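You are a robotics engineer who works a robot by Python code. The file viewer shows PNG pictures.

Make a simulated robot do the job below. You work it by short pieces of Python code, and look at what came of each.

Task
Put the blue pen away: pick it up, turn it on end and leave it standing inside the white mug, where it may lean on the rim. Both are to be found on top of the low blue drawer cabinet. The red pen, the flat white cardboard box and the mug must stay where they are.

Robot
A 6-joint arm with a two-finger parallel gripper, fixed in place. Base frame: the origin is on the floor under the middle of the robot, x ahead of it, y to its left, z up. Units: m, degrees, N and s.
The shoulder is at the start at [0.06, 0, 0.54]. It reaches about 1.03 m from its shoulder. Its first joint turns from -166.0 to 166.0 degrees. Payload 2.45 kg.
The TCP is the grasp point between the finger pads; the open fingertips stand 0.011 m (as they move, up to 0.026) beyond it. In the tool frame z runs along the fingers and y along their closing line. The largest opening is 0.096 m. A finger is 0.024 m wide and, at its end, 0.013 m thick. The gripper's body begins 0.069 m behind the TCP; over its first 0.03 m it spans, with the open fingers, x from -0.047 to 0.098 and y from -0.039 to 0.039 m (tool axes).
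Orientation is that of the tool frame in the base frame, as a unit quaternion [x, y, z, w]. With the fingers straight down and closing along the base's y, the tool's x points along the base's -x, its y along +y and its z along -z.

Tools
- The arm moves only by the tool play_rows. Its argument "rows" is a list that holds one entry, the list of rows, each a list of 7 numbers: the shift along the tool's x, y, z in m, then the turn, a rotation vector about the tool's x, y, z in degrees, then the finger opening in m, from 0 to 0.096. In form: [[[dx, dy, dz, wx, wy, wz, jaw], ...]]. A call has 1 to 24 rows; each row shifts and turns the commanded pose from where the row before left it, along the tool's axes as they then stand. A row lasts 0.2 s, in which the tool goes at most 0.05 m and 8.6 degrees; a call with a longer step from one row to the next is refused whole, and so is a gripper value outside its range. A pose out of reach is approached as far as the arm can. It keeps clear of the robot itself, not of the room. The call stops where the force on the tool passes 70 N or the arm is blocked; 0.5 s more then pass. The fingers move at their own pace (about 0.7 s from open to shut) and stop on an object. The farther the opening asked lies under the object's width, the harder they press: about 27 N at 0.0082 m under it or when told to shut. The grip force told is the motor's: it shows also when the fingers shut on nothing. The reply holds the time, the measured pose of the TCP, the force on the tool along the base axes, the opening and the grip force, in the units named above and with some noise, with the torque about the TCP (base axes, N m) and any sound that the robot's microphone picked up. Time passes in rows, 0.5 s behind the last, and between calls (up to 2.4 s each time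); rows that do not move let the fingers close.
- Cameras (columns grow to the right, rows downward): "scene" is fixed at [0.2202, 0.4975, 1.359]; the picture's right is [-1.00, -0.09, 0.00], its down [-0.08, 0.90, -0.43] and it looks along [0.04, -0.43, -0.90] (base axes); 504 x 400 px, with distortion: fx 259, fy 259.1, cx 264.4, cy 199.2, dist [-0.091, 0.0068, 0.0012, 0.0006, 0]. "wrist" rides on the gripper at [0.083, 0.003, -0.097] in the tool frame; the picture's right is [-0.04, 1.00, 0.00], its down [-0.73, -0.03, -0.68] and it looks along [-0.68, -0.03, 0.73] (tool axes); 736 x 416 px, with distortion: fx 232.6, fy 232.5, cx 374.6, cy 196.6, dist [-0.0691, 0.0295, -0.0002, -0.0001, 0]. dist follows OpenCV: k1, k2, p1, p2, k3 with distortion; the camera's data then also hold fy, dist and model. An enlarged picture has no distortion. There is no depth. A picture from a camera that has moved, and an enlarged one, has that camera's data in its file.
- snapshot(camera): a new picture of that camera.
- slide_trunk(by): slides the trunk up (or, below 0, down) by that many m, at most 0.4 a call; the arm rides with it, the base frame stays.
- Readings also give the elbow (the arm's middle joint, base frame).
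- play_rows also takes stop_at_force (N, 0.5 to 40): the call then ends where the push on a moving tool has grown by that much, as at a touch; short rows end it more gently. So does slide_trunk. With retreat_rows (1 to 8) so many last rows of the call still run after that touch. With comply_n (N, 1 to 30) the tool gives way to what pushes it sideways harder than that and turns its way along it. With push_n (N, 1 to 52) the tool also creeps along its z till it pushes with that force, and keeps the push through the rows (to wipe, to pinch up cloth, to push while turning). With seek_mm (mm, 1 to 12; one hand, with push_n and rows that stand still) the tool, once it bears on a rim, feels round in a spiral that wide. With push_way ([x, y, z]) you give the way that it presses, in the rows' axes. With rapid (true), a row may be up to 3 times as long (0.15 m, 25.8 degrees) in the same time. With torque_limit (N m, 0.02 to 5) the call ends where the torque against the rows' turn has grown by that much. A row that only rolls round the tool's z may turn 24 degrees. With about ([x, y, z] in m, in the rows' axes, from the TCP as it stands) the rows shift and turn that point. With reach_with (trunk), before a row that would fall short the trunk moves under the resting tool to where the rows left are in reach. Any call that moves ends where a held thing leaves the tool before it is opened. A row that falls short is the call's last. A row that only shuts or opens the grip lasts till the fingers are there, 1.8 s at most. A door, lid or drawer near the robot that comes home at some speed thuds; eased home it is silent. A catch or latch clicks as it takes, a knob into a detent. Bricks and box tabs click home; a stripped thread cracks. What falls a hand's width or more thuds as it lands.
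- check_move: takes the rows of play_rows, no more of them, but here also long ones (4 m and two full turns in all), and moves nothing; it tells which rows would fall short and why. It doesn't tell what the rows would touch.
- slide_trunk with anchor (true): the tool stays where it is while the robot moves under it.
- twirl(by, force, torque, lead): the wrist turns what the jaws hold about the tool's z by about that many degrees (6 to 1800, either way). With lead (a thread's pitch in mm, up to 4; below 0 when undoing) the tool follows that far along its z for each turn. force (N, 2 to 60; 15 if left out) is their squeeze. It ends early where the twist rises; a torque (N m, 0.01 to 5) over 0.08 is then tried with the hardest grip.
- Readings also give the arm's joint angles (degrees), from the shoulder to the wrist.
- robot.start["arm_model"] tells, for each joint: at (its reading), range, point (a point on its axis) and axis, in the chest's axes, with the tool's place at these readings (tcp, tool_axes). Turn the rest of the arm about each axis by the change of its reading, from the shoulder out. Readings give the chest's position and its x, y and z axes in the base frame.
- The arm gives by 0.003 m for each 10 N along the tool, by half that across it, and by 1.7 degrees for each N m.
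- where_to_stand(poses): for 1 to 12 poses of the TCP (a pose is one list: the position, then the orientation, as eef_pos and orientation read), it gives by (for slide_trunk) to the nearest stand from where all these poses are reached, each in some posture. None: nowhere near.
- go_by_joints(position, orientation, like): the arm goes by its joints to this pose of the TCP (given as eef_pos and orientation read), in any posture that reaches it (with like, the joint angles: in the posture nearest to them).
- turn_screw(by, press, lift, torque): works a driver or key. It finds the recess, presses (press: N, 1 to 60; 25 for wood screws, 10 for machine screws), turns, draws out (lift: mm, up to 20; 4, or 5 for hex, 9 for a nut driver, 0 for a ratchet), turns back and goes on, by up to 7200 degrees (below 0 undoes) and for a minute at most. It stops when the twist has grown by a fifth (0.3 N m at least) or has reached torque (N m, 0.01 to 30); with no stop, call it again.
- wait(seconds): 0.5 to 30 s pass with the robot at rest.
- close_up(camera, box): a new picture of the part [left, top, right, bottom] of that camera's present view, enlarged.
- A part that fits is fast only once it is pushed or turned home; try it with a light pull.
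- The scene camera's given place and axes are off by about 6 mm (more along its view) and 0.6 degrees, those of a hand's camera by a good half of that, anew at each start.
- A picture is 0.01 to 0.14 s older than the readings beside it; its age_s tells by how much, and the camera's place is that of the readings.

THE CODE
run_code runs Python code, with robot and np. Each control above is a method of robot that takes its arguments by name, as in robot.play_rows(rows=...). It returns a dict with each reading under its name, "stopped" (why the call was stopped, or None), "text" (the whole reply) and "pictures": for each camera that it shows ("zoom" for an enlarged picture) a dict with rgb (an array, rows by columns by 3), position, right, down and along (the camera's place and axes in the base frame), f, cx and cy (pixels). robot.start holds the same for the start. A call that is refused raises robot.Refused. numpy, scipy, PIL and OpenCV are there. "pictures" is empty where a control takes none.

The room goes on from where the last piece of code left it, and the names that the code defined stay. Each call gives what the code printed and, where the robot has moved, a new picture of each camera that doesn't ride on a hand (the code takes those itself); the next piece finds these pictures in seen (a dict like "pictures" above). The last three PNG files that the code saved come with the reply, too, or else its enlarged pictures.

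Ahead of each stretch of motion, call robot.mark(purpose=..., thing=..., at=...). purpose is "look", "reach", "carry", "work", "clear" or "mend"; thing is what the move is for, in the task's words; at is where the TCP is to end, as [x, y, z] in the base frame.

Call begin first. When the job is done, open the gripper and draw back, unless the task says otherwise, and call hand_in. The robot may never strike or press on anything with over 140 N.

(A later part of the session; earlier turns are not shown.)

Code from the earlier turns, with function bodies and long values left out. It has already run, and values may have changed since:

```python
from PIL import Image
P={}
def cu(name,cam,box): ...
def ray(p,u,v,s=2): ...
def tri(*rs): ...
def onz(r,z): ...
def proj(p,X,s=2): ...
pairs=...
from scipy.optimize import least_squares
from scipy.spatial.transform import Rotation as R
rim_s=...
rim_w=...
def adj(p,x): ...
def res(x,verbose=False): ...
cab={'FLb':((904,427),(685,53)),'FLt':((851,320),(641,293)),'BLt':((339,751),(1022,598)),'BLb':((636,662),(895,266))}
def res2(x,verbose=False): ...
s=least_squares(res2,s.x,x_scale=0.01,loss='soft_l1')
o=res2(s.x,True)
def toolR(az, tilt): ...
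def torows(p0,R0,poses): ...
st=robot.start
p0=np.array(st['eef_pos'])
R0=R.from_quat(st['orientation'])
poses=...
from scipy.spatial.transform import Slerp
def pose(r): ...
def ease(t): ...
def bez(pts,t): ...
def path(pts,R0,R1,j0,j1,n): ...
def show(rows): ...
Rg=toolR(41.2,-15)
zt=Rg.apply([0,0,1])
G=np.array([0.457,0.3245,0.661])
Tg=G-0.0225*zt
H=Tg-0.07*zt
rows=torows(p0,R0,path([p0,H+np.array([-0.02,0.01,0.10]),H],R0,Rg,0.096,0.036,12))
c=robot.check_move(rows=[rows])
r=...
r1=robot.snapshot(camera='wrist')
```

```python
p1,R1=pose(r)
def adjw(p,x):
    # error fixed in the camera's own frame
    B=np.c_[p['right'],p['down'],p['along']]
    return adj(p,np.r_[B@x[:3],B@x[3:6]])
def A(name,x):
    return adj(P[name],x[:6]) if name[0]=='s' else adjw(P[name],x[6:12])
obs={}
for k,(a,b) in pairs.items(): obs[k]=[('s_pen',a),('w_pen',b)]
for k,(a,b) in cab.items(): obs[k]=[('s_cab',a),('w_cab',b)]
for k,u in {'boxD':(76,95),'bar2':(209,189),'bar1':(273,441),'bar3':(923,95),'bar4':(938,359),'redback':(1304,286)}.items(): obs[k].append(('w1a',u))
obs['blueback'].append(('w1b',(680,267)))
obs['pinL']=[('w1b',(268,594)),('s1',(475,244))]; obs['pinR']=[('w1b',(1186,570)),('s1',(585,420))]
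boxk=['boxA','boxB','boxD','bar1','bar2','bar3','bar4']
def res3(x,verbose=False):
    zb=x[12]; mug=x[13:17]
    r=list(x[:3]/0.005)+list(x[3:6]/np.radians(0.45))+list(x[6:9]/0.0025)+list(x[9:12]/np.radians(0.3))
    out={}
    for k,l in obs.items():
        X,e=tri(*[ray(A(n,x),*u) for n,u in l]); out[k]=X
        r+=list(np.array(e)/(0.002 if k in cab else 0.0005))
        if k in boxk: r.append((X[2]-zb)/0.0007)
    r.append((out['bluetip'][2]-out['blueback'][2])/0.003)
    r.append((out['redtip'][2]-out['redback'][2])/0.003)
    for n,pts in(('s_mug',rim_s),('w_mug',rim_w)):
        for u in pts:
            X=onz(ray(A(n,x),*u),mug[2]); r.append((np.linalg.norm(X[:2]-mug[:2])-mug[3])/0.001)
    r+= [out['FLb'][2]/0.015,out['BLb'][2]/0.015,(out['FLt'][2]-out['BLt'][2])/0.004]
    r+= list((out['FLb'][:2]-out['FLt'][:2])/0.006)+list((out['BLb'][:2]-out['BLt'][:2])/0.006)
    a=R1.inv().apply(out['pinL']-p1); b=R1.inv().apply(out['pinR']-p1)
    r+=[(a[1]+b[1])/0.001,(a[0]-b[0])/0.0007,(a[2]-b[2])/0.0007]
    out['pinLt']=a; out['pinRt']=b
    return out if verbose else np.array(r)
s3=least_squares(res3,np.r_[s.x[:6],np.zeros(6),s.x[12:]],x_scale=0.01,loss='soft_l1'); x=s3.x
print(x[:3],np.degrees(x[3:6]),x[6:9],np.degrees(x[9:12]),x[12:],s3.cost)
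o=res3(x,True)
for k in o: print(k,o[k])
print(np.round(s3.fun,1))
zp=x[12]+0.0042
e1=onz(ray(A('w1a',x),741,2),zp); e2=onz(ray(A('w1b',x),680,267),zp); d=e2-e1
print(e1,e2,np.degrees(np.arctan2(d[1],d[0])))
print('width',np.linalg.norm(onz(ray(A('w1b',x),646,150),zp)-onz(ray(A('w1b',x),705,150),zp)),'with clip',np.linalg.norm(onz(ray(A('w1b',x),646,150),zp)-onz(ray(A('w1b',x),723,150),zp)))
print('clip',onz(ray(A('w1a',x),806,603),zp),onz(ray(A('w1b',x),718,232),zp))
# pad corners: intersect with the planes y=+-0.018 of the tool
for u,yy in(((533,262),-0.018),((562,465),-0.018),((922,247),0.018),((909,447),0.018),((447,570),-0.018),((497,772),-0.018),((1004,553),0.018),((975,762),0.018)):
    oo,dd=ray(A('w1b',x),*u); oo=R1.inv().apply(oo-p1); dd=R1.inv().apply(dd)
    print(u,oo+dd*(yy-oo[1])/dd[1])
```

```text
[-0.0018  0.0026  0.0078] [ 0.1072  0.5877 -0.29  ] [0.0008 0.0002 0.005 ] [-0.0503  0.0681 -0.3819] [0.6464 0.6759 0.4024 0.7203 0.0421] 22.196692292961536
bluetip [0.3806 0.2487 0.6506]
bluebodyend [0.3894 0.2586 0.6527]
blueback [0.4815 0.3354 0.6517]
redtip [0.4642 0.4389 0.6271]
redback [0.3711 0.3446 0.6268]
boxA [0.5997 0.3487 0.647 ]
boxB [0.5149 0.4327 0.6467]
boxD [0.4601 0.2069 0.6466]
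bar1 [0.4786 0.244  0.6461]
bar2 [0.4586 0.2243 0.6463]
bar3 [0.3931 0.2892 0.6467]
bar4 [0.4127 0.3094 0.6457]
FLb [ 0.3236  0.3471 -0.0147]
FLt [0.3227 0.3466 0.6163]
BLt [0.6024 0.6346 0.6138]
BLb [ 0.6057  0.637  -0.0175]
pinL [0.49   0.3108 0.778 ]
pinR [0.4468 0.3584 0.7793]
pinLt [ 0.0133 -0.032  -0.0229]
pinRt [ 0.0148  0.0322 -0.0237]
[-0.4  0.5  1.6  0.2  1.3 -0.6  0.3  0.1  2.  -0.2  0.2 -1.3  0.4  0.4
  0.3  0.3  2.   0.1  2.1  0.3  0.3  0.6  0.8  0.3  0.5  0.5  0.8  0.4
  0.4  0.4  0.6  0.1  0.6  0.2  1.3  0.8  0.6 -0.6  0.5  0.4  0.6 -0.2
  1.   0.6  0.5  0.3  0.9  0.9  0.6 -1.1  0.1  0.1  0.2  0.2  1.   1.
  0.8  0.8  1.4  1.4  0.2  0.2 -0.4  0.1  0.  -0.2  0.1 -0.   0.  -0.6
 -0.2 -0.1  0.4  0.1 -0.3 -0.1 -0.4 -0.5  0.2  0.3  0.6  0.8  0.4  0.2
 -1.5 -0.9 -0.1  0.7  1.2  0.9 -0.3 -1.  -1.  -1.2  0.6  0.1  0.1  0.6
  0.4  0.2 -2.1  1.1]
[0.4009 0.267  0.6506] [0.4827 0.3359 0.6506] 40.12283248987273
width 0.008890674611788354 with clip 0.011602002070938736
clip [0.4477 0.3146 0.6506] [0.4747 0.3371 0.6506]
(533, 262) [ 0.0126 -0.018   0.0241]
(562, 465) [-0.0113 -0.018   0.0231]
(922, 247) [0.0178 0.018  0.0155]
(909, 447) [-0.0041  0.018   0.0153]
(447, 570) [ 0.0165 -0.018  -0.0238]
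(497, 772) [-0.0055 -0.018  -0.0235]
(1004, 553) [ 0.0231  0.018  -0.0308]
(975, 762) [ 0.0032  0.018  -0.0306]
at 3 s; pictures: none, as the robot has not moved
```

```python
def toolpose_from_cam(p):
    B0=np.c_[P['w_cab']['right'],P['w_cab']['down'],P['w_cab']['along']]
    Bt=R0.inv().as_matrix()@B0; ct=R0.inv().apply(P['w_cab']['position']-p0)
    Rr=R.from_matrix(np.c_[p['right'],p['down'],p['along']]@Bt.T)
    return p['position']-Rr.apply(ct),Rr
p1,R1=toolpose_from_cam(P['w1b']); print(p1,R1.as_quat(),pose(r)[0])
def tray(n,x,u):
    pp,Rr=toolpose_from_cam(P[n]); oo,dd=ray(A(n,x),*u); return Rr.inv().apply(oo-pp),Rr.inv().apply(dd)
def dist(rr,X): return np.cross(np.array(X)-rr[0],rr[1])
def res4(y,verbose=False):
    x=y[:17]; r=list(res3(x))
    w,e,z0,z1,px,py0,pz0,py1,pz1=y[17:26]
    for n,h,zz,L in(('w_cab',0.048,z0,[(417,390),(457,497),(1020,370),(985,480)]),('w1b',0.018,z1,[(533,262),(562,465),(922,247),(909,447)])):
        for u,(sx,sy) in zip(L,[(1,-1),(-1,-1),(1,1),(-1,1)]):
            r+=list(dist(tray(n,x,u),[sx*w,sy*(h+e),zz])/0.0006)
    for n,py,pz,L in(('w_cab',py0,pz0,[(181,610),(1264,582)]),('w1b',py1,pz1,[(268,594),(1186,570)])):
        for u,sy in zip(L,(-1,1)): r+=list(dist(tray(n,x,u),[px,sy*py,pz])/0.0003)
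    r+=[(w-0.0115)/0.001,(e-0.0005)/0.0007,(z0-0.0105)/0.001,(z1-0.0245)/0.0012,(py0-py1-0.03)/0.0004,((z1-z0)-(pz1-pz0))/0.0005]
    return np.array(r)
s4=least_squares(res4,np.r_[x,0.0115,0.0005,0.011,0.025,0.014,0.062,-0.037,0.032,-0.023],x_scale=0.01,loss='soft_l1'); x=s4.x[:17]
print(x[:3],np.degrees(x[3:6]),x[6:9],np.degrees(x[9:12]),x[12:],s4.x[17:],s4.cost)
o=res3(x,True)
for k in o: print(k,o[k])
print(np.round(s4.fun,1))
zp=x[12]+0.0042
e1=onz(ray(A('w1a',x),741,2),zp); e2=onz(ray(A('w1b',x),680,267),zp); d=e2-e1
print(e1,e2,np.degrees(np.arctan2(d[1],d[0])))
```

```text
[0.4751 0.3415 0.7514] [-0.3468  0.9288 -0.0428 -0.1235] [0.4741 0.3396 0.7525]
[0.0018 0.0007 0.0029] [ 0.4318  0.6248 -0.4226] [0.0004 0.001  0.0104] [ 0.078   0.3635 -0.0698] [0.6439 0.6768 0.4036 0.7172 0.0419] [ 0.0118  0.0005  0.0103  0.0253  0.0131  0.0613 -0.0361  0.0313 -0.0211] 27.932804230797224
bluetip [0.3821 0.2519 0.6483]
bluebodyend [0.3909 0.2617 0.6504]
blueback [0.4827 0.3377 0.6494]
redtip [0.466  0.4409 0.6253]
redback [0.3731 0.3472 0.6248]
boxA [0.6007 0.3508 0.6442]
boxB [0.5164 0.4345 0.6447]
boxD [0.4611 0.2103 0.6437]
bar1 [0.4795 0.2472 0.6435]
bar2 [0.4597 0.2276 0.6436]
bar3 [0.3949 0.2921 0.6443]
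bar4 [0.4144 0.3121 0.6433]
FLb [ 0.3252  0.3539 -0.0141]
FLt [0.3249 0.3494 0.6147]
BLt [0.6039 0.6355 0.613 ]
BLb [ 0.6061  0.6419 -0.0145]
pinL [0.4912 0.3127 0.7748]
pinR [0.449  0.3599 0.7757]
pinLt [ 0.0125 -0.0322 -0.0211]
pinRt [ 0.0136  0.0312 -0.0213]
[ 0.4  0.1  0.6  1.   1.4 -0.9  0.2  0.4  4.2  0.3  1.2 -0.2  0.6  0.6
  0.1  0.1  1.7  0.1  1.7  0.1  0.1  1.   1.1  0.1  0.6  0.6  0.5  0.6
  0.6  1.1  0.3  0.1  0.3 -0.2  1.3  0.7  0.6 -0.5  0.6  0.4  0.5 -0.4
  0.8  0.4  0.5  0.6  1.1  1.1  0.6 -0.8  0.2  0.2  0.1  0.1  1.   1.
  1.2  1.2  1.6  1.6  0.5  0.5 -0.3  0.2  0.1 -0.2  0.1  0.   0.1 -0.5
 -0.1 -0.2  0.3  0.1 -0.3 -0.  -0.2 -0.4  0.2  0.5  0.8  0.8  0.3 -0.1
 -1.7 -1.   0.   1.   1.4  0.8 -0.8 -1.4 -0.9 -1.   0.4  0.1  0.7  0.4
  1.1 -1.  -1.6  0.4  0.2 -0.3 -0.   0.2 -0.3  0.1 -0.6  0.3 -0.5  0.1
  0.7 -0.3 -0.4 -0.  -0.2 -0.2 -0.8 -0.3  0.2  0.5  0.1  0.1  0.7  0.
  0.1 -0.5 -0.5  0.1  0.5 -0.5  0.1 -0.1  0.   0.1  0.1  0.1  0.3  0.
 -0.2  0.6  0.   0. ]
[0.4026 0.27   0.6481] [0.4838 0.3381 0.6481] 39.98870487211944
at 3 s; pictures: none, as the robot has not moved
```

```python
zb=0.645
hd=np.array([np.cos(np.radians(40)),np.sin(np.radians(40)),0]); lat=np.array([-hd[1],hd[0],0])
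back=np.array([0.4832,0.3378,zb+0.004])
Rg=toolR(40,-15); zt=Rg.apply([0,0,1])
tipc=back-0.018*hd+0.0012*lat
Tg=tipc-0.0255*zt
H2=Tg+np.array([0,0,0.012])
pc,Rc=H,toolR(41.2,-15)
print(Tg,H2,p1-H)
rows=torows(p1,R1,path([p1,H2-0.03*zt,H2],R1,Rg,0.036,0.032,6)); show(rows)
robot.mark(purpose='reach',thing='blue pen',at=[float(v) for v in Tg])
r=robot.play_rows(rows=[rows]); print(r['text'])
cu('w2a','wrist',[250,0,500,140])
cu('w2b','wrist',[280,90,470,230])
cu('s2','scene',[130,205,215,280])
print(toolpose_from_cam(P['w2b'])[0])
```

```text
[0.4737 0.3314 0.6736] [0.4737 0.3314 0.6856] [0.0001 0.0012 0.001 ]
6 0.016459909093138516 0.23288237369340578
t: 4.5
eef_pos: [0.474, 0.3289, 0.685]
orientation: [-0.343, 0.93, -0.047, -0.123]
force: [-0.2, 0.0, -0.1]
moment: [-0.02, -0.03, 0.02]
gripper_width: 0.032
finger_force: 0.1
joint angles: [-38.9, 23.2, 0.0, 73.9, -0.6, 98.0, -1.7]
elbow: [0.2157, 0.1269, 0.904]
joints allow a turn about the tool's z of: [170.0, -170.0]
trunk travel left (down, up): [-0.075, 0.075]
chest position: [-0.0001, 0.001, 0.54]
chest axes: [[1.0, 0.0, -0.0001], [0.0, 1.0, -0.0003], [0.0001, 0.0003, 1.0]]
w2a 2.81 times; it has an f, cx and cy of its own (416, 736, 3) 653.8 366.5 575.5
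w2b 2.91 times; it has an f, cx and cy of its own (416, 736, 3) 676.8 366.6 317.3
s2 5.09 times; it has an f, cx and cy of its own (396, 504, 3) 1318.1 732.5 -29.8
[0.4747 0.3316 0.6849]
at 4 s; pictures: scene, w2a.png, w2b.png, s2.png
```

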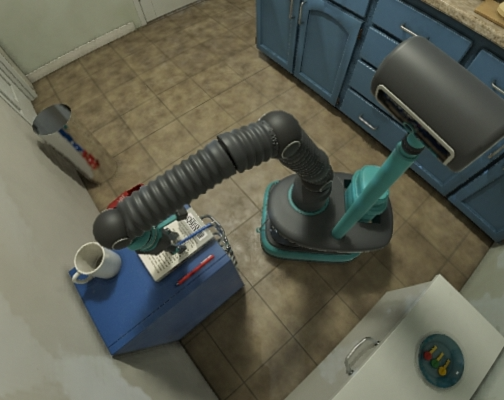

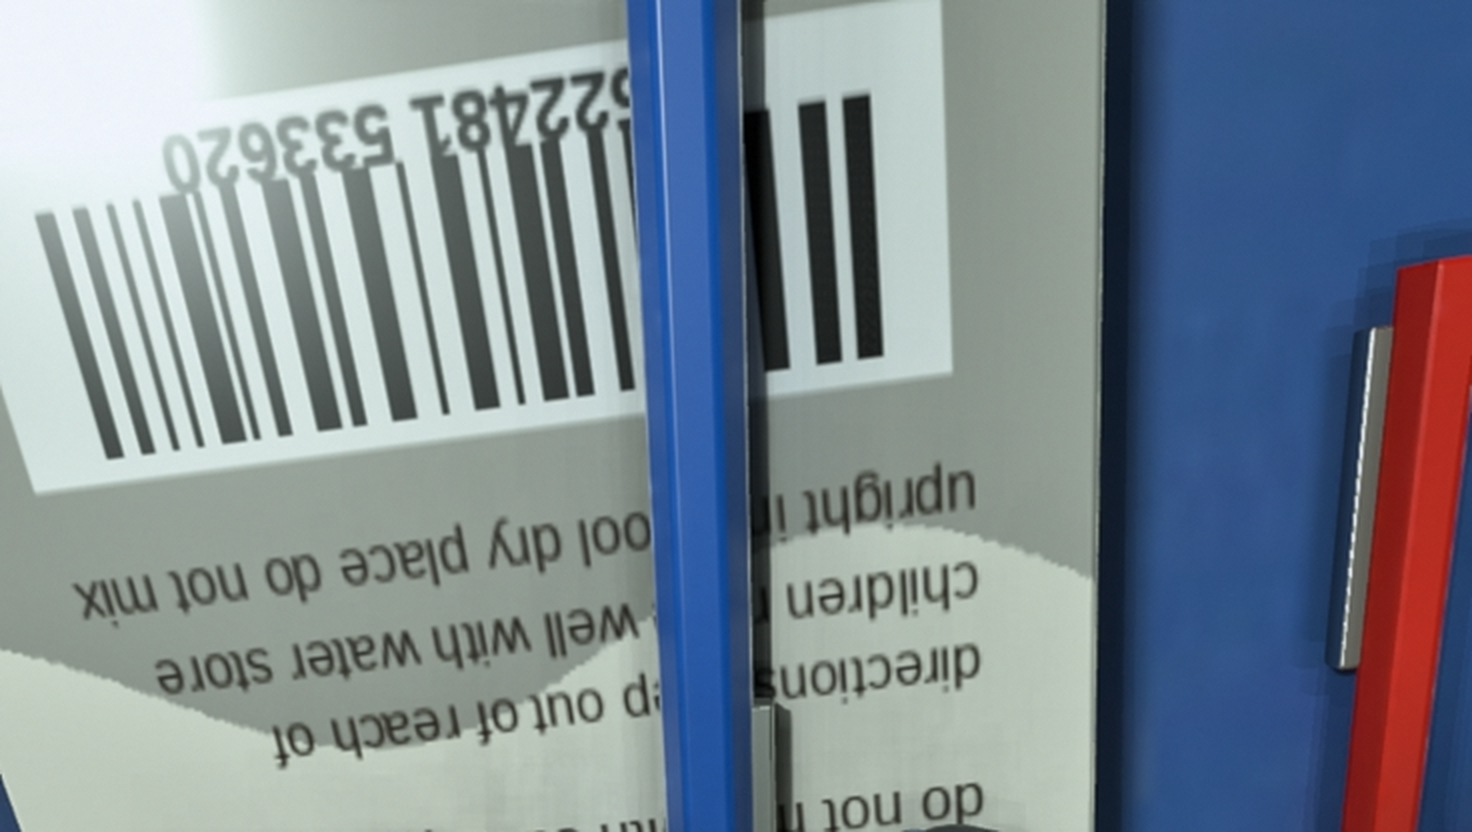

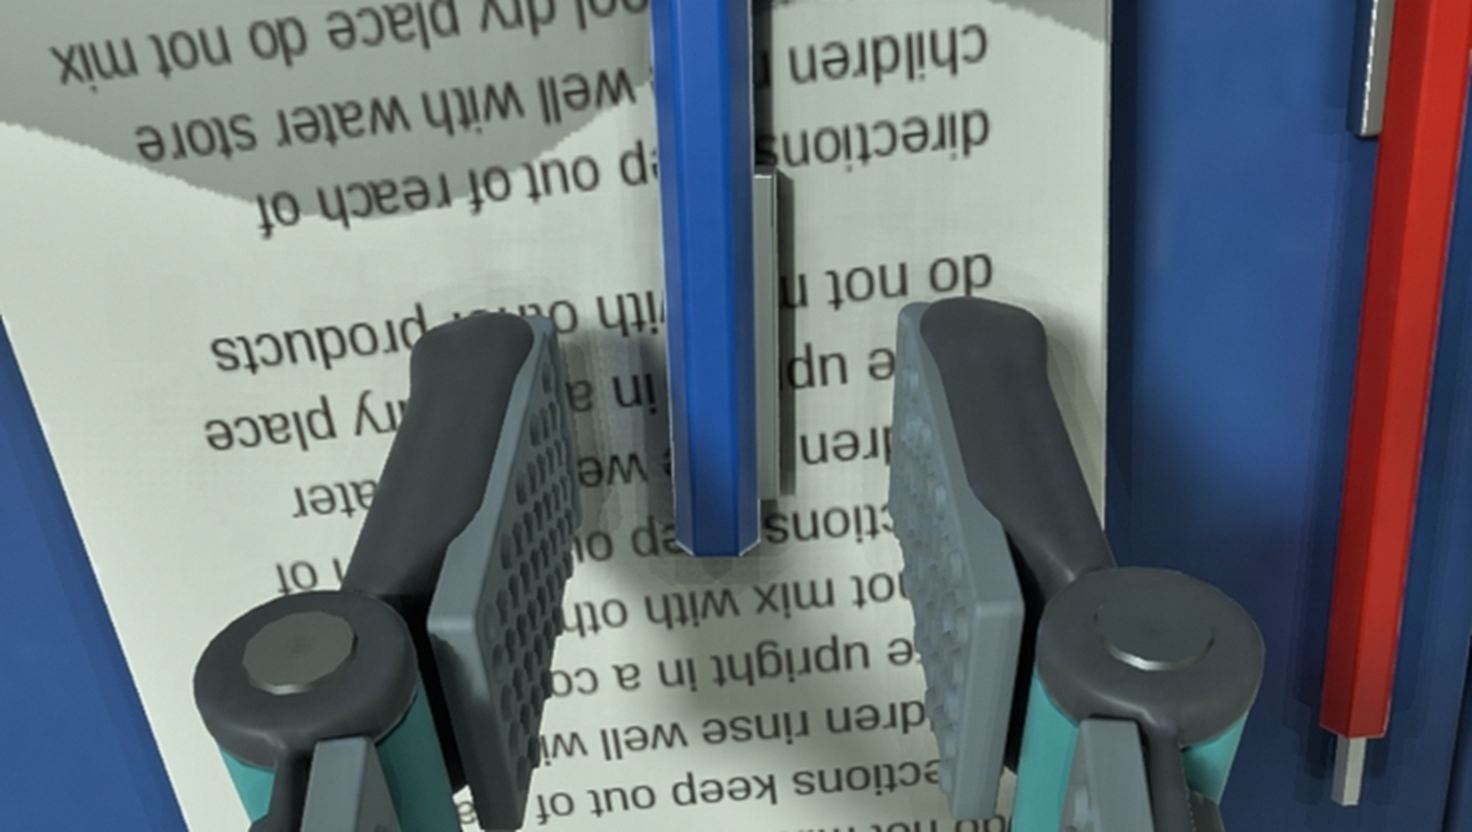

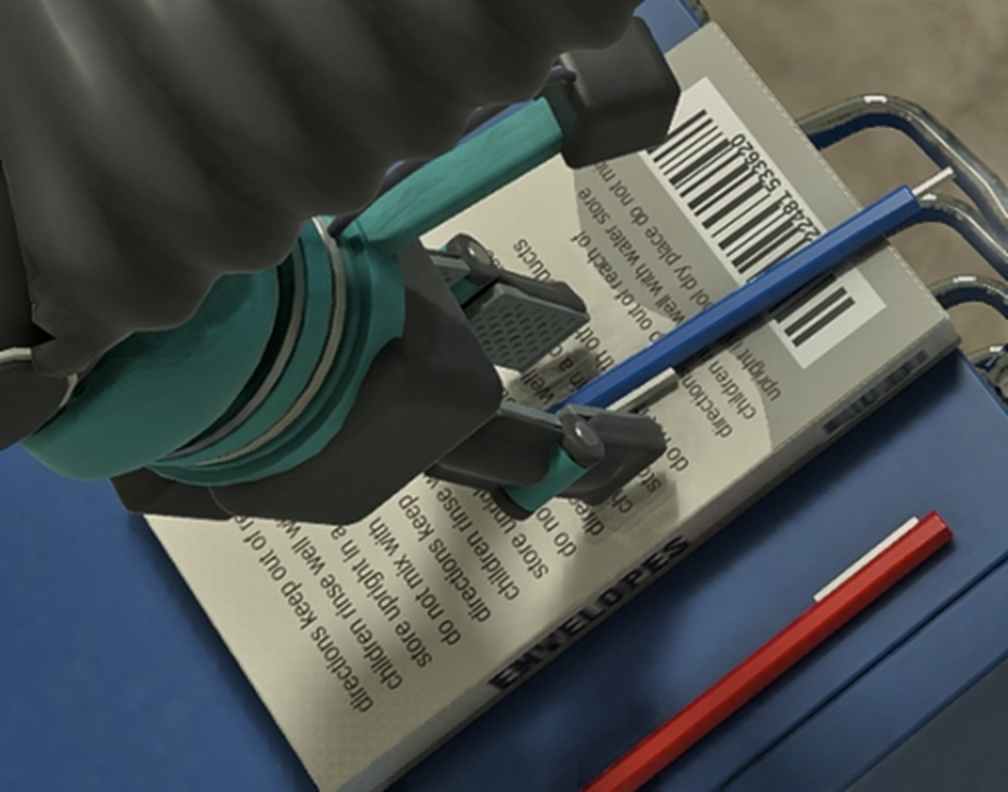

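```python
obs['bar1'].append(('w2a',(35,493))); obs['bar4'].append(('w2a',(952,372)))
obs['blueback'].append(('w2b',(719,541)))
obs['k1']=[('w1a',(875,163)),('w2a',(869,94))]; obs['k2']=[('w1a',(888,347)),('w2a',(884,356))]
obs['k3']=[('w1a',(285,239)),('w2a',(35,214))]; obs['k4']=[('w1a',(326,417)),('w2a',(107,459))]
obs['clipf']=[('w1a',(806,603)),('w2b',(765,175))]
obs['redbody']=[('w1b',(1175,445)),('w2b',(1354,730)),('s_pen',(484,717))]
boxk+=['k1','k2','k3','k4']
s5=least_squares(res4,s4.x,x_scale=0.01,loss='soft_l1'); x=s5.x[:17]
print(x[:3],np.degrees(x[3:6]),x[6:9],np.degrees(x[9:12]),x[12:],s5.x[17:],s5.cost)
o=res3(x,True)
for k in o: print(k,o[k])
p2,R2=toolpose_from_cam(P['w2b'])
print('corner',p2+R2.apply([-0.0118,0,0.026]),p2+R2.apply([0.0118,0,0.026]))
zp=x[12]+0.004
e1=onz(ray(A('w2a',x),684,2),zp); e2=onz(ray(A('w2b',x),719,541),zp); d=e2-e1
print(e1,e2,np.degrees(np.arctan2(d[1],d[0])), R2.inv().apply(e2-p2),R2.inv().apply(e1-p2))
print('width',np.linalg.norm(onz(ray(A('w2b',x),670,400),zp)-onz(ray(A('w2b',x),757,400),zp)),np.linalg.norm(onz(ray(A('w2b',x),670,400),zp)-onz(ray(A('w2b',x),778,400),zp)))
```

```text
[-0.0038  0.0042  0.0009] [-0.4423  0.3888  0.4471] [ 0.0018 -0.0003  0.0059] [-0.1939 -0.1259 -1.3523] [0.6488 0.6728 0.4048 0.7223 0.0418] [ 0.0123  0.0016  0.0104  0.0272  0.0143  0.0627 -0.0377  0.0327 -0.0209] 81.19169170753554
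bluetip [0.3829 0.2476 0.6525]
bluebodyend [0.3915 0.2576 0.6546]
blueback [0.4819 0.3352 0.6537]
redtip [0.4633 0.4375 0.6282]
redback [0.3726 0.3425 0.6272]
boxA [0.5985 0.3499 0.6496]
boxB [0.5135 0.4322 0.648 ]
boxD [0.4623 0.2074 0.6496]
bar1 [0.4802 0.2446 0.6489]
bar2 [0.4606 0.2247 0.6492]
bar3 [0.395 0.288 0.648]
bar4 [0.4143 0.3084 0.6469]
FLb [ 0.3297  0.335  -0.0323]
FLt [0.3246 0.3438 0.6162]
BLt [0.598  0.6331 0.6131]
BLb [ 0.6078  0.6302 -0.0265]
pinL [0.4907 0.3117 0.777 ]
pinR [0.4465 0.3585 0.7789]
k1 [0.4039 0.2882 0.6472]
k2 [0.4178 0.3026 0.6486]
k3 [0.4586 0.2358 0.6512]
k4 [0.4729 0.2494 0.6495]
clipf [0.4487 0.3139 0.6541]
redbody [0.4552 0.4275 0.6295]
pinLt [ 0.0142 -0.0326 -0.023 ]
pinRt [ 0.0172  0.0317 -0.0237]
corner [0.4783 0.3345 0.6567] [0.4609 0.3198 0.6628]
[0.4101 0.2725 0.6528] [0.4828 0.3356 0.6528] 40.9670075656662 [-0.0168 -0.0021  0.0286] [ 0.0761 -0.003   0.0538]
width 0.009395922740939823 0.011658868678598633
at 4 s; pictures: none, as the robot has not moved
```

```python
dn=R2.inv().apply([0,0,-1.0])
steps=[0.002,0.002,0.002,0.0012,0.001,0.001,0.001,0.001,0.001,0.001,0.001,0.001]
rows=[[float(v) for v in np.r_[dn*s_,0,0,0,0.022]] for s_ in steps]
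rows+=[[float(v) for v in np.r_[-dn*0.001,0,0,0,0.022]]]
robot.mark(purpose='reach',thing='blue pen',at=[0.474,0.331,0.675])
r=robot.play_rows(rows=[rows],stop_at_force=2.0,retreat_rows=1); print(r['text'])
cu('w3b','wrist',[280,90,470,230])
cu('s3','scene',[130,205,215,280])
print(toolpose_from_cam(P['w3b'])[0])
```

```text
t: 7.5
eef_pos: [0.475, 0.3296, 0.6743]
orientation: [-0.343, 0.93, -0.047, -0.123]
force: [-0.3, 0.3, 0.8]
moment: [-0.01, -0.01, 0.02]
gripper_width: 0.0217
finger_force: 0.1
joint angles: [-38.8, 23.4, 0.0, 75.1, -0.7, 96.6, -1.7]
elbow: [0.2157, 0.1269, 0.904]
joints allow a turn about the tool's z of: [170.0, -170.0]
a touch in row 10; it went on from row 13
trunk travel left (down, up): [-0.075, 0.075]
chest position: [-0.0001, 0.001, 0.54]
chest axes: [[1.0, 0.0, -0.0001], [0.0, 1.0, -0.0002], [0.0001, 0.0002, 1.0]]
w3b 2.91 times; it has an f, cx and cy of its own (416, 736, 3) 676.8 366.6 317.3
s3 5.09 times; it has an f, cx and cy of its own (396, 504, 3) 1318.1 732.5 -29.8
[0.4754 0.3318 0.6754]
at 8 s; pictures: scene, w3b.png, s3.png
```

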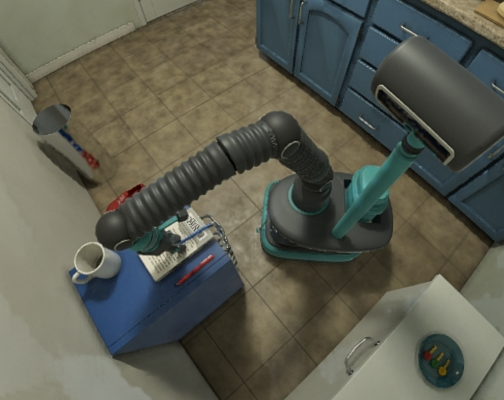

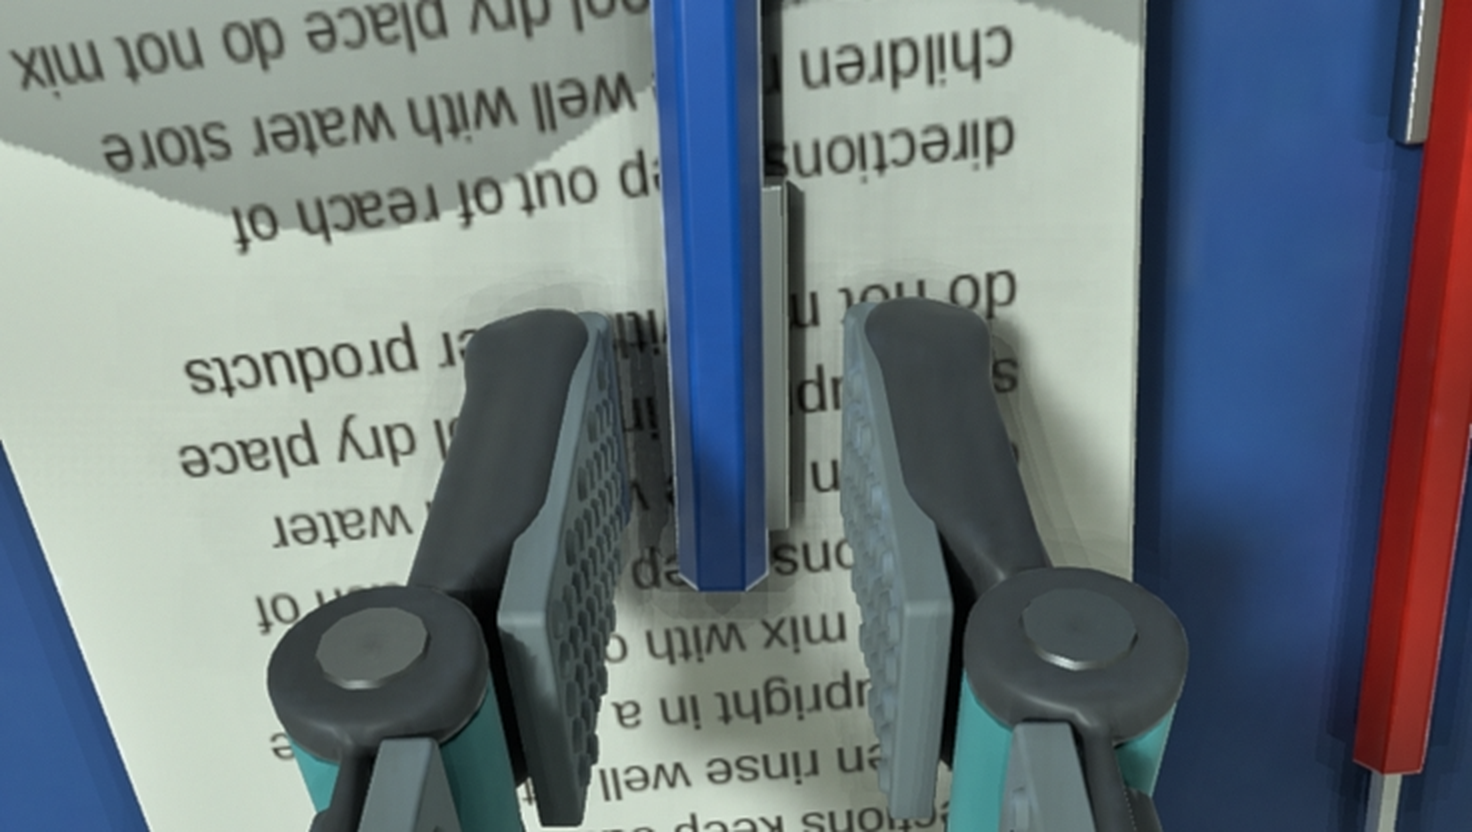

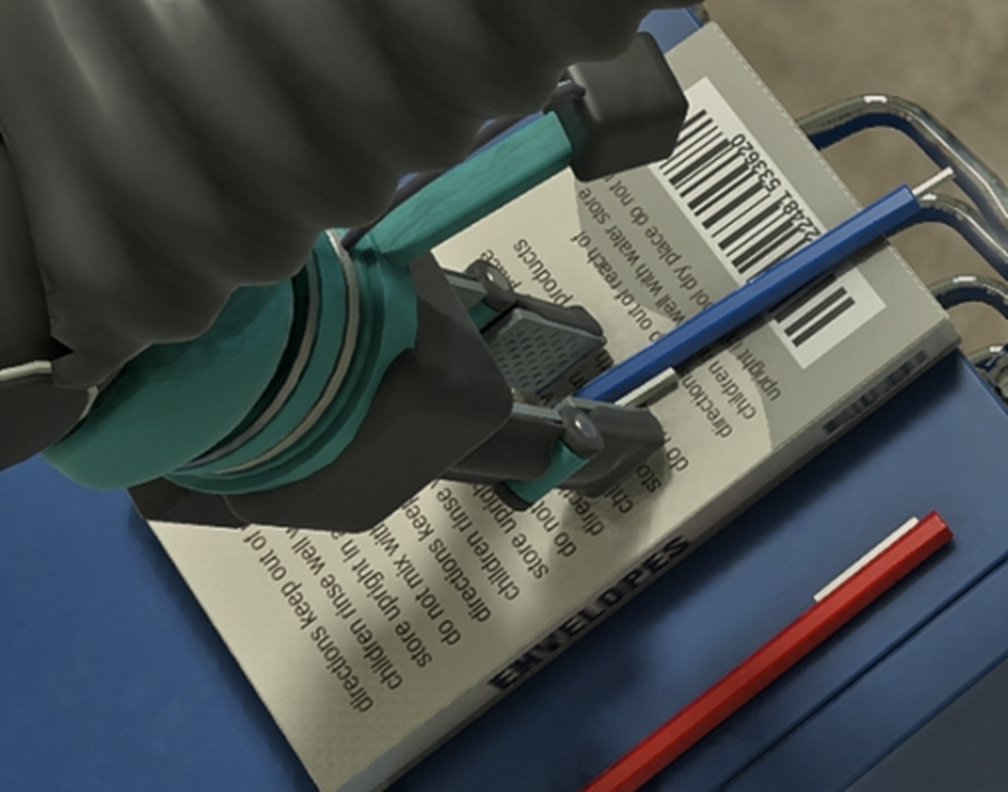

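```python
r=robot.play_rows(rows=[[[0,0,0,0,0,0,0.0]]]); print(r['text'])
cu('w4b','wrist',[280,90,470,230])
cu('w4a','wrist',[250,0,500,140])
cu('s4','scene',[130,205,215,280])
print(toolpose_from_cam(P['w4b'])[0])
```

```text
t: 8.3
eef_pos: [0.475, 0.3299, 0.674]
orientation: [-0.343, 0.93, -0.047, -0.123]
force: [0.1, 0.2, 0.7]
mean force: [0.24, -0.11, 0.17]
moment: [0.0, -0.01, -0.02]
gripper_width: 0.0119
finger_force: 26.9
joint angles: [-38.8, 23.4, 0.0, 75.1, -0.7, 96.6, -1.7]
elbow: [0.2154, 0.126, 0.9084]
joints allow a turn about the tool's z of: [170.0, -170.0]
trunk travel left (down, up): [-0.075, 0.075]
chest position: [-0.0001, 0.001, 0.54]
chest axes: [[1.0, 0.0, -0.0001], [0.0, 1.0, -0.0003], [0.0001, 0.0003, 1.0]]
w4b 2.91 times; it has an f, cx and cy of its own (416, 736, 3) 676.8 366.6 317.3
w4a 2.81 times; it has an f, cx and cy of its own (416, 736, 3) 653.8 366.5 575.5
s4 5.09 times; it has an f, cx and cy of its own (396, 504, 3) 1318.1 732.5 -29.8
[0.4754 0.332  0.675 ]
at 8 s; pictures: scene, w4b.png, w4a.png, s4.png
```

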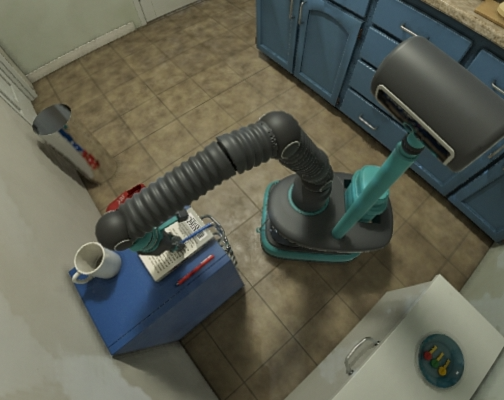

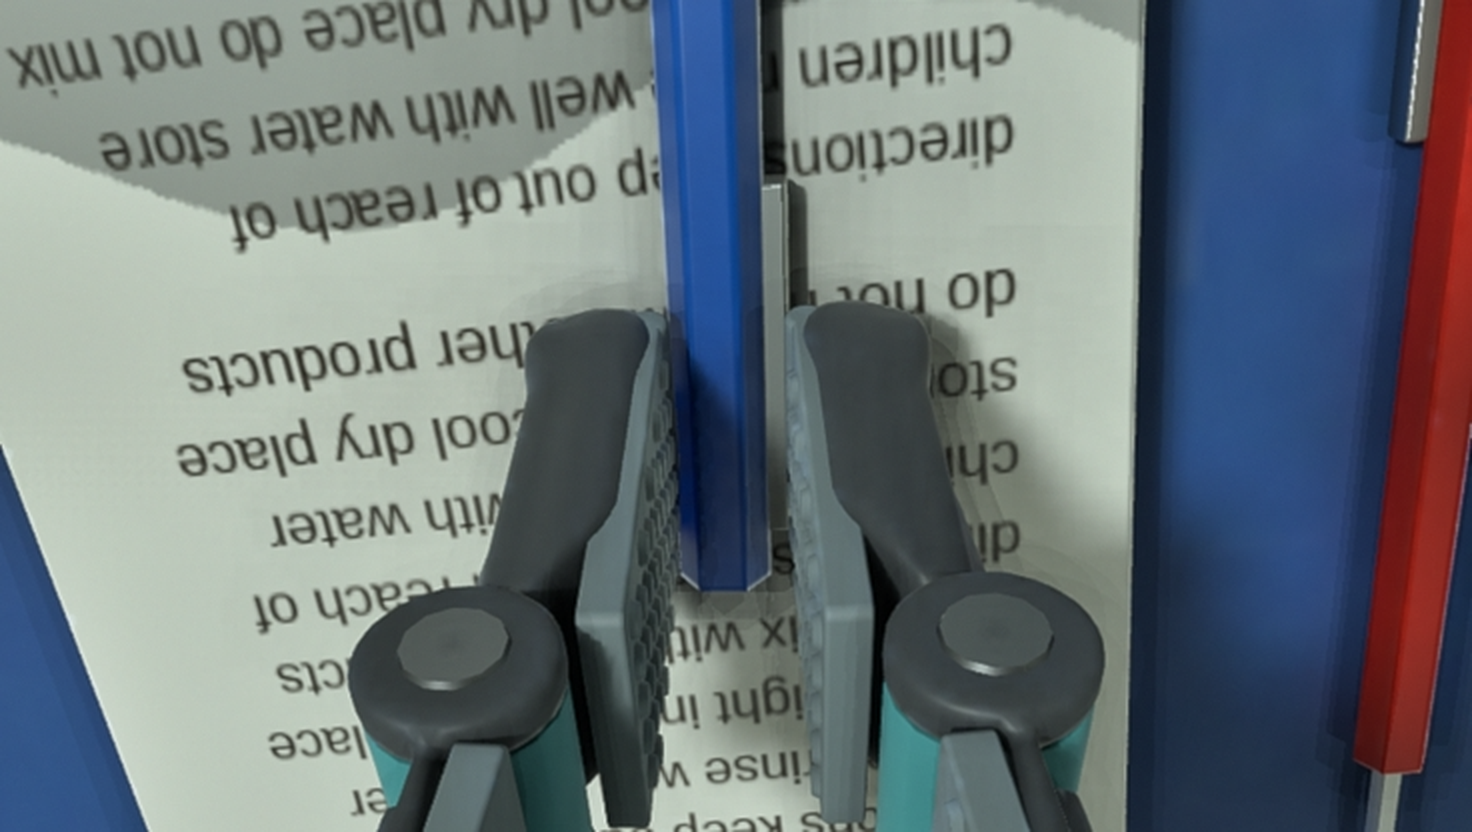

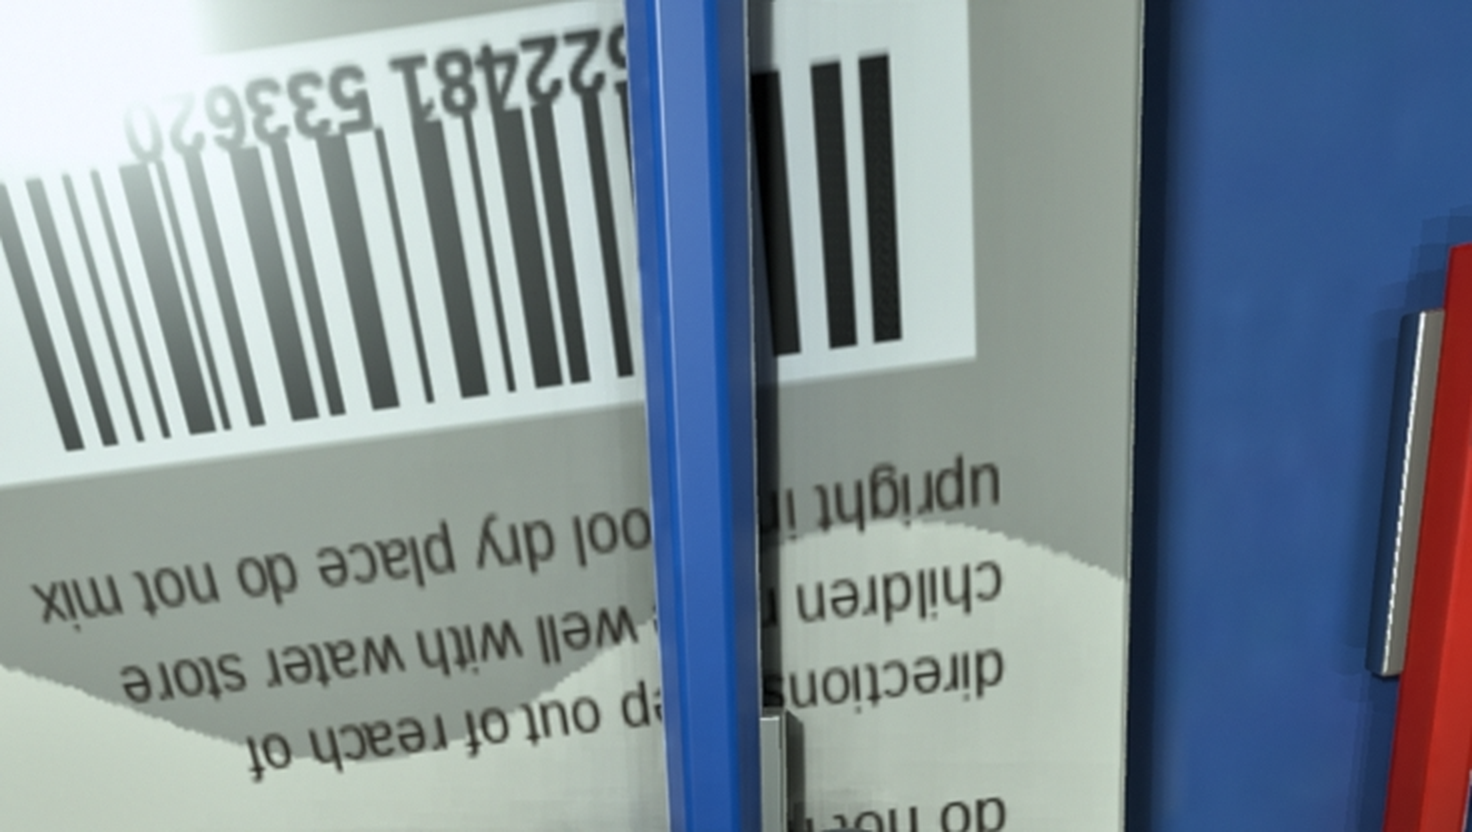

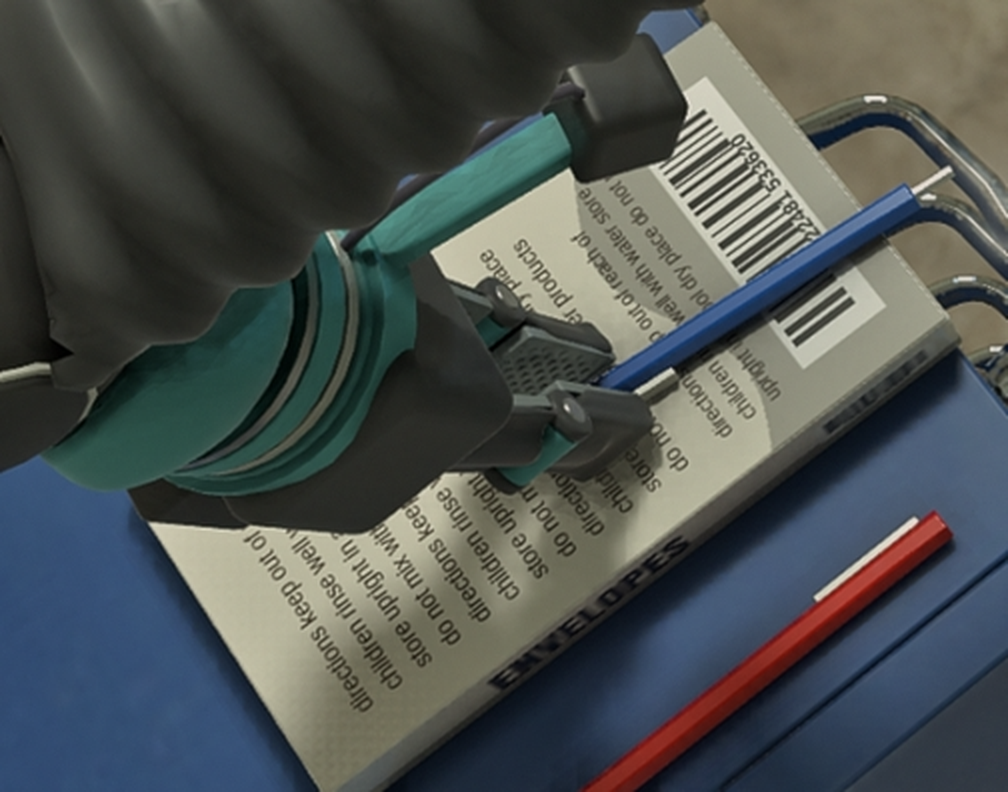

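```python
p4,R4=toolpose_from_cam(P['w4b'])
tipW=np.array([0.3815,0.2505,0.650]); backW=np.array([0.483,0.337,0.650])
tipT=R4.inv().apply(tipW-p4); backT=R4.inv().apply(backW-p4); print(tipT,backT)
M=np.array([0.675,0.403]); zr=0.7195; zc=0.615
az=33.5; h3=np.array([np.cos(np.radians(az)),np.sin(np.radians(az)),0])
Rf=toolR(az,60)
tip_h=np.r_[M,zr+0.025]-0.010*h3
Th=tip_h-Rf.apply(tipT); print('hover',Th,'pen dir',Rf.apply(tipT-backT)/np.linalg.norm(tipT-backT))
n=20; sl=Slerp([0,1],R.concatenate([R4,Rf])); poses=[]
for i in range(1,n+1):
    t=i/n; e=ease(t)
    pp=bez([p4,p4+[0,0,0.17],Th+np.array([0,0,0.05])-0.05*h3,Th],e)
    u=np.clip((t-0.12)/0.80,0,1)
    poses.append((pp,sl(ease(u)),0.0))
for pp,Rr,_ in poses:
    tp=pp+Rr.apply(tipT); cam=pp+Rr.apply([0.11,0,-0.085])
    print(pp,'tip',tp,'dmug %.3f'%np.linalg.norm(tp[:2]-M),'cam z %.3f'%cam[2])
rows=torows(p4,R4,poses); show(rows)
print(robot.check_move(rows=[rows])['text'])
```

```text
[ 0.1135 -0.0009  0.0565] [-0.0152 -0.001   0.0218]
hover [0.6727 0.4025 0.8711] pen dir [-0.2152 -0.1415 -0.9663]
[0.4755 0.332  0.6787] tip [0.3815 0.2505 0.6537] dmug 0.331 cam z 0.789
[0.4758 0.3321 0.6891] tip [0.3819 0.2506 0.6641] dmug 0.330 cam z 0.800
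[0.4771 0.3324 0.705 ] tip [0.3832 0.2511 0.6793] dmug 0.329 cam z 0.815
[0.4802 0.3333 0.725 ] tip [0.3868 0.2527 0.6954] dmug 0.325 cam z 0.833
[0.4858 0.3349 0.7477] tip [0.3936 0.2558 0.7113] dmug 0.318 cam z 0.850
[0.4945 0.3374 0.7717] tip [0.4043 0.2608 0.7261] dmug 0.306 cam z 0.867
[0.5065 0.3409 0.7956] tip [0.4195 0.2678 0.7392] dmug 0.289 cam z 0.881
[0.5215 0.3454 0.8182] tip [0.4393 0.277  0.7501] dmug 0.267 cam z 0.891
[0.5391 0.3508 0.8385] tip [0.4632 0.2883 0.7584] dmug 0.241 cam z 0.897
[0.5584 0.3569 0.8556] tip [0.4902 0.3014 0.7642] dmug 0.211 cam z 0.899
[0.5785 0.3635 0.869 ] tip [0.5192 0.3157 0.7675] dmug 0.179 cam z 0.896
[0.5981 0.3702 0.8784] tip [0.5486 0.3306 0.7686] dmug 0.146 cam z 0.888
[0.6164 0.3768 0.8841] tip [0.5768 0.3455 0.7677] dmug 0.114 cam z 0.878
[0.6325 0.3831 0.8862] tip [0.6026 0.3595 0.7652] dmug 0.084 cam z 0.866
[0.6459 0.3887 0.8854] tip [0.6247 0.3719 0.7615] dmug 0.059 cam z 0.853
[0.6563 0.3935 0.8826] tip [0.6423 0.3823 0.7571] dmug 0.039 cam z 0.840
[0.6639 0.3973 0.8788] tip [0.655  0.3901 0.7525] dmug 0.024 cam z 0.830
[0.6689 0.4002 0.875 ] tip [0.6627 0.3949 0.7484] dmug 0.015 cam z 0.823
[0.6718 0.4019 0.8722] tip [0.6657 0.3969 0.7456] dmug 0.011 cam z 0.819
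[0.6727 0.4025 0.8711] tip [0.6667 0.3975 0.7445] dmug 0.010 cam z 0.818
20 0.027522907958139952 7.0529289177192815
every row is in reach
at 8 s; pictures: scene
```

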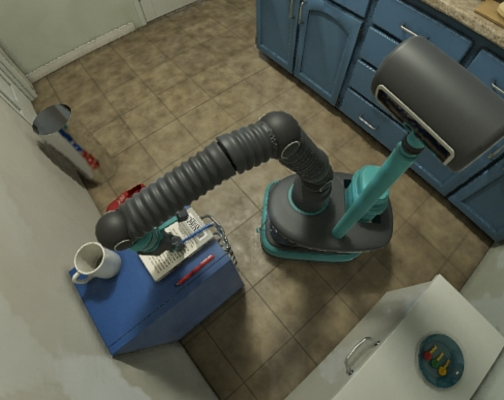

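```python
Tin=np.r_[M,zc+0.006]-0.018*h3-Rf.apply(tipT); print(Tin)
robot.mark(purpose='carry',thing='blue pen',at=[float(v) for v in Tin])
r=robot.play_rows(rows=[rows]); print(r['text'])
cu('w5b','wrist',[280,90,470,230])
cu('s5','scene',[35,205,155,305])
w=robot.snapshot(camera='wrist'); P['w5']=w['pictures']['wrist']
Image.fromarray(P['w5']['rgb']).resize((1472,832),Image.LANCZOS).save('w5.png')
p5,R5=toolpose_from_cam(P['w5b']); print(p5,np.degrees((Rf.inv()*R5).as_rotvec()))
print('expected tip px',proj(A('s5',s4.x),p5+R5.apply(tipT)),'back',proj(A('s5',s4.x),p5+R5.apply(backT)))
```

```text
[0.666  0.3981 0.7476]
t: 12.6
eef_pos: [0.6693, 0.4013, 0.8716]
orientation: [-0.252, 0.829, 0.141, 0.48]
force: [0.2, 0.2, 0.4]
moment: [-0.03, 0.0, 0.02]
gripper_width: 0.0119
finger_force: 26.9
joint angles: [-33.2, 16.4, 0.0, 71.5, 0.2, 32.2, -0.7]
elbow: [0.1894, 0.087, 0.931]
joints allow a turn about the tool's z of: [170.0, -170.0]
trunk travel left (down, up): [-0.075, 0.075]
chest position: [-0.0001, 0.001, 0.54]
chest axes: [[1.0, 0.0, -0.0001], [0.0, 1.0, -0.0003], [0.0001, 0.0003, 1.0]]
w5b 2.91 times; it has an f, cx and cy of its own (416, 736, 3) 676.8 366.6 317.3
s5 3.53 times; it has an f, cx and cy of its own (396, 504, 3) 914.1 896.9 -18.6
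[0.6696 0.4015 0.8702] [ 0.0834  0.0792 -0.2318]
expected tip px [490.4378 361.3574] back [ 52.9889 316.9958]
at 13 s; pictures: scene, w5b.png, s5.png, w5.png
```

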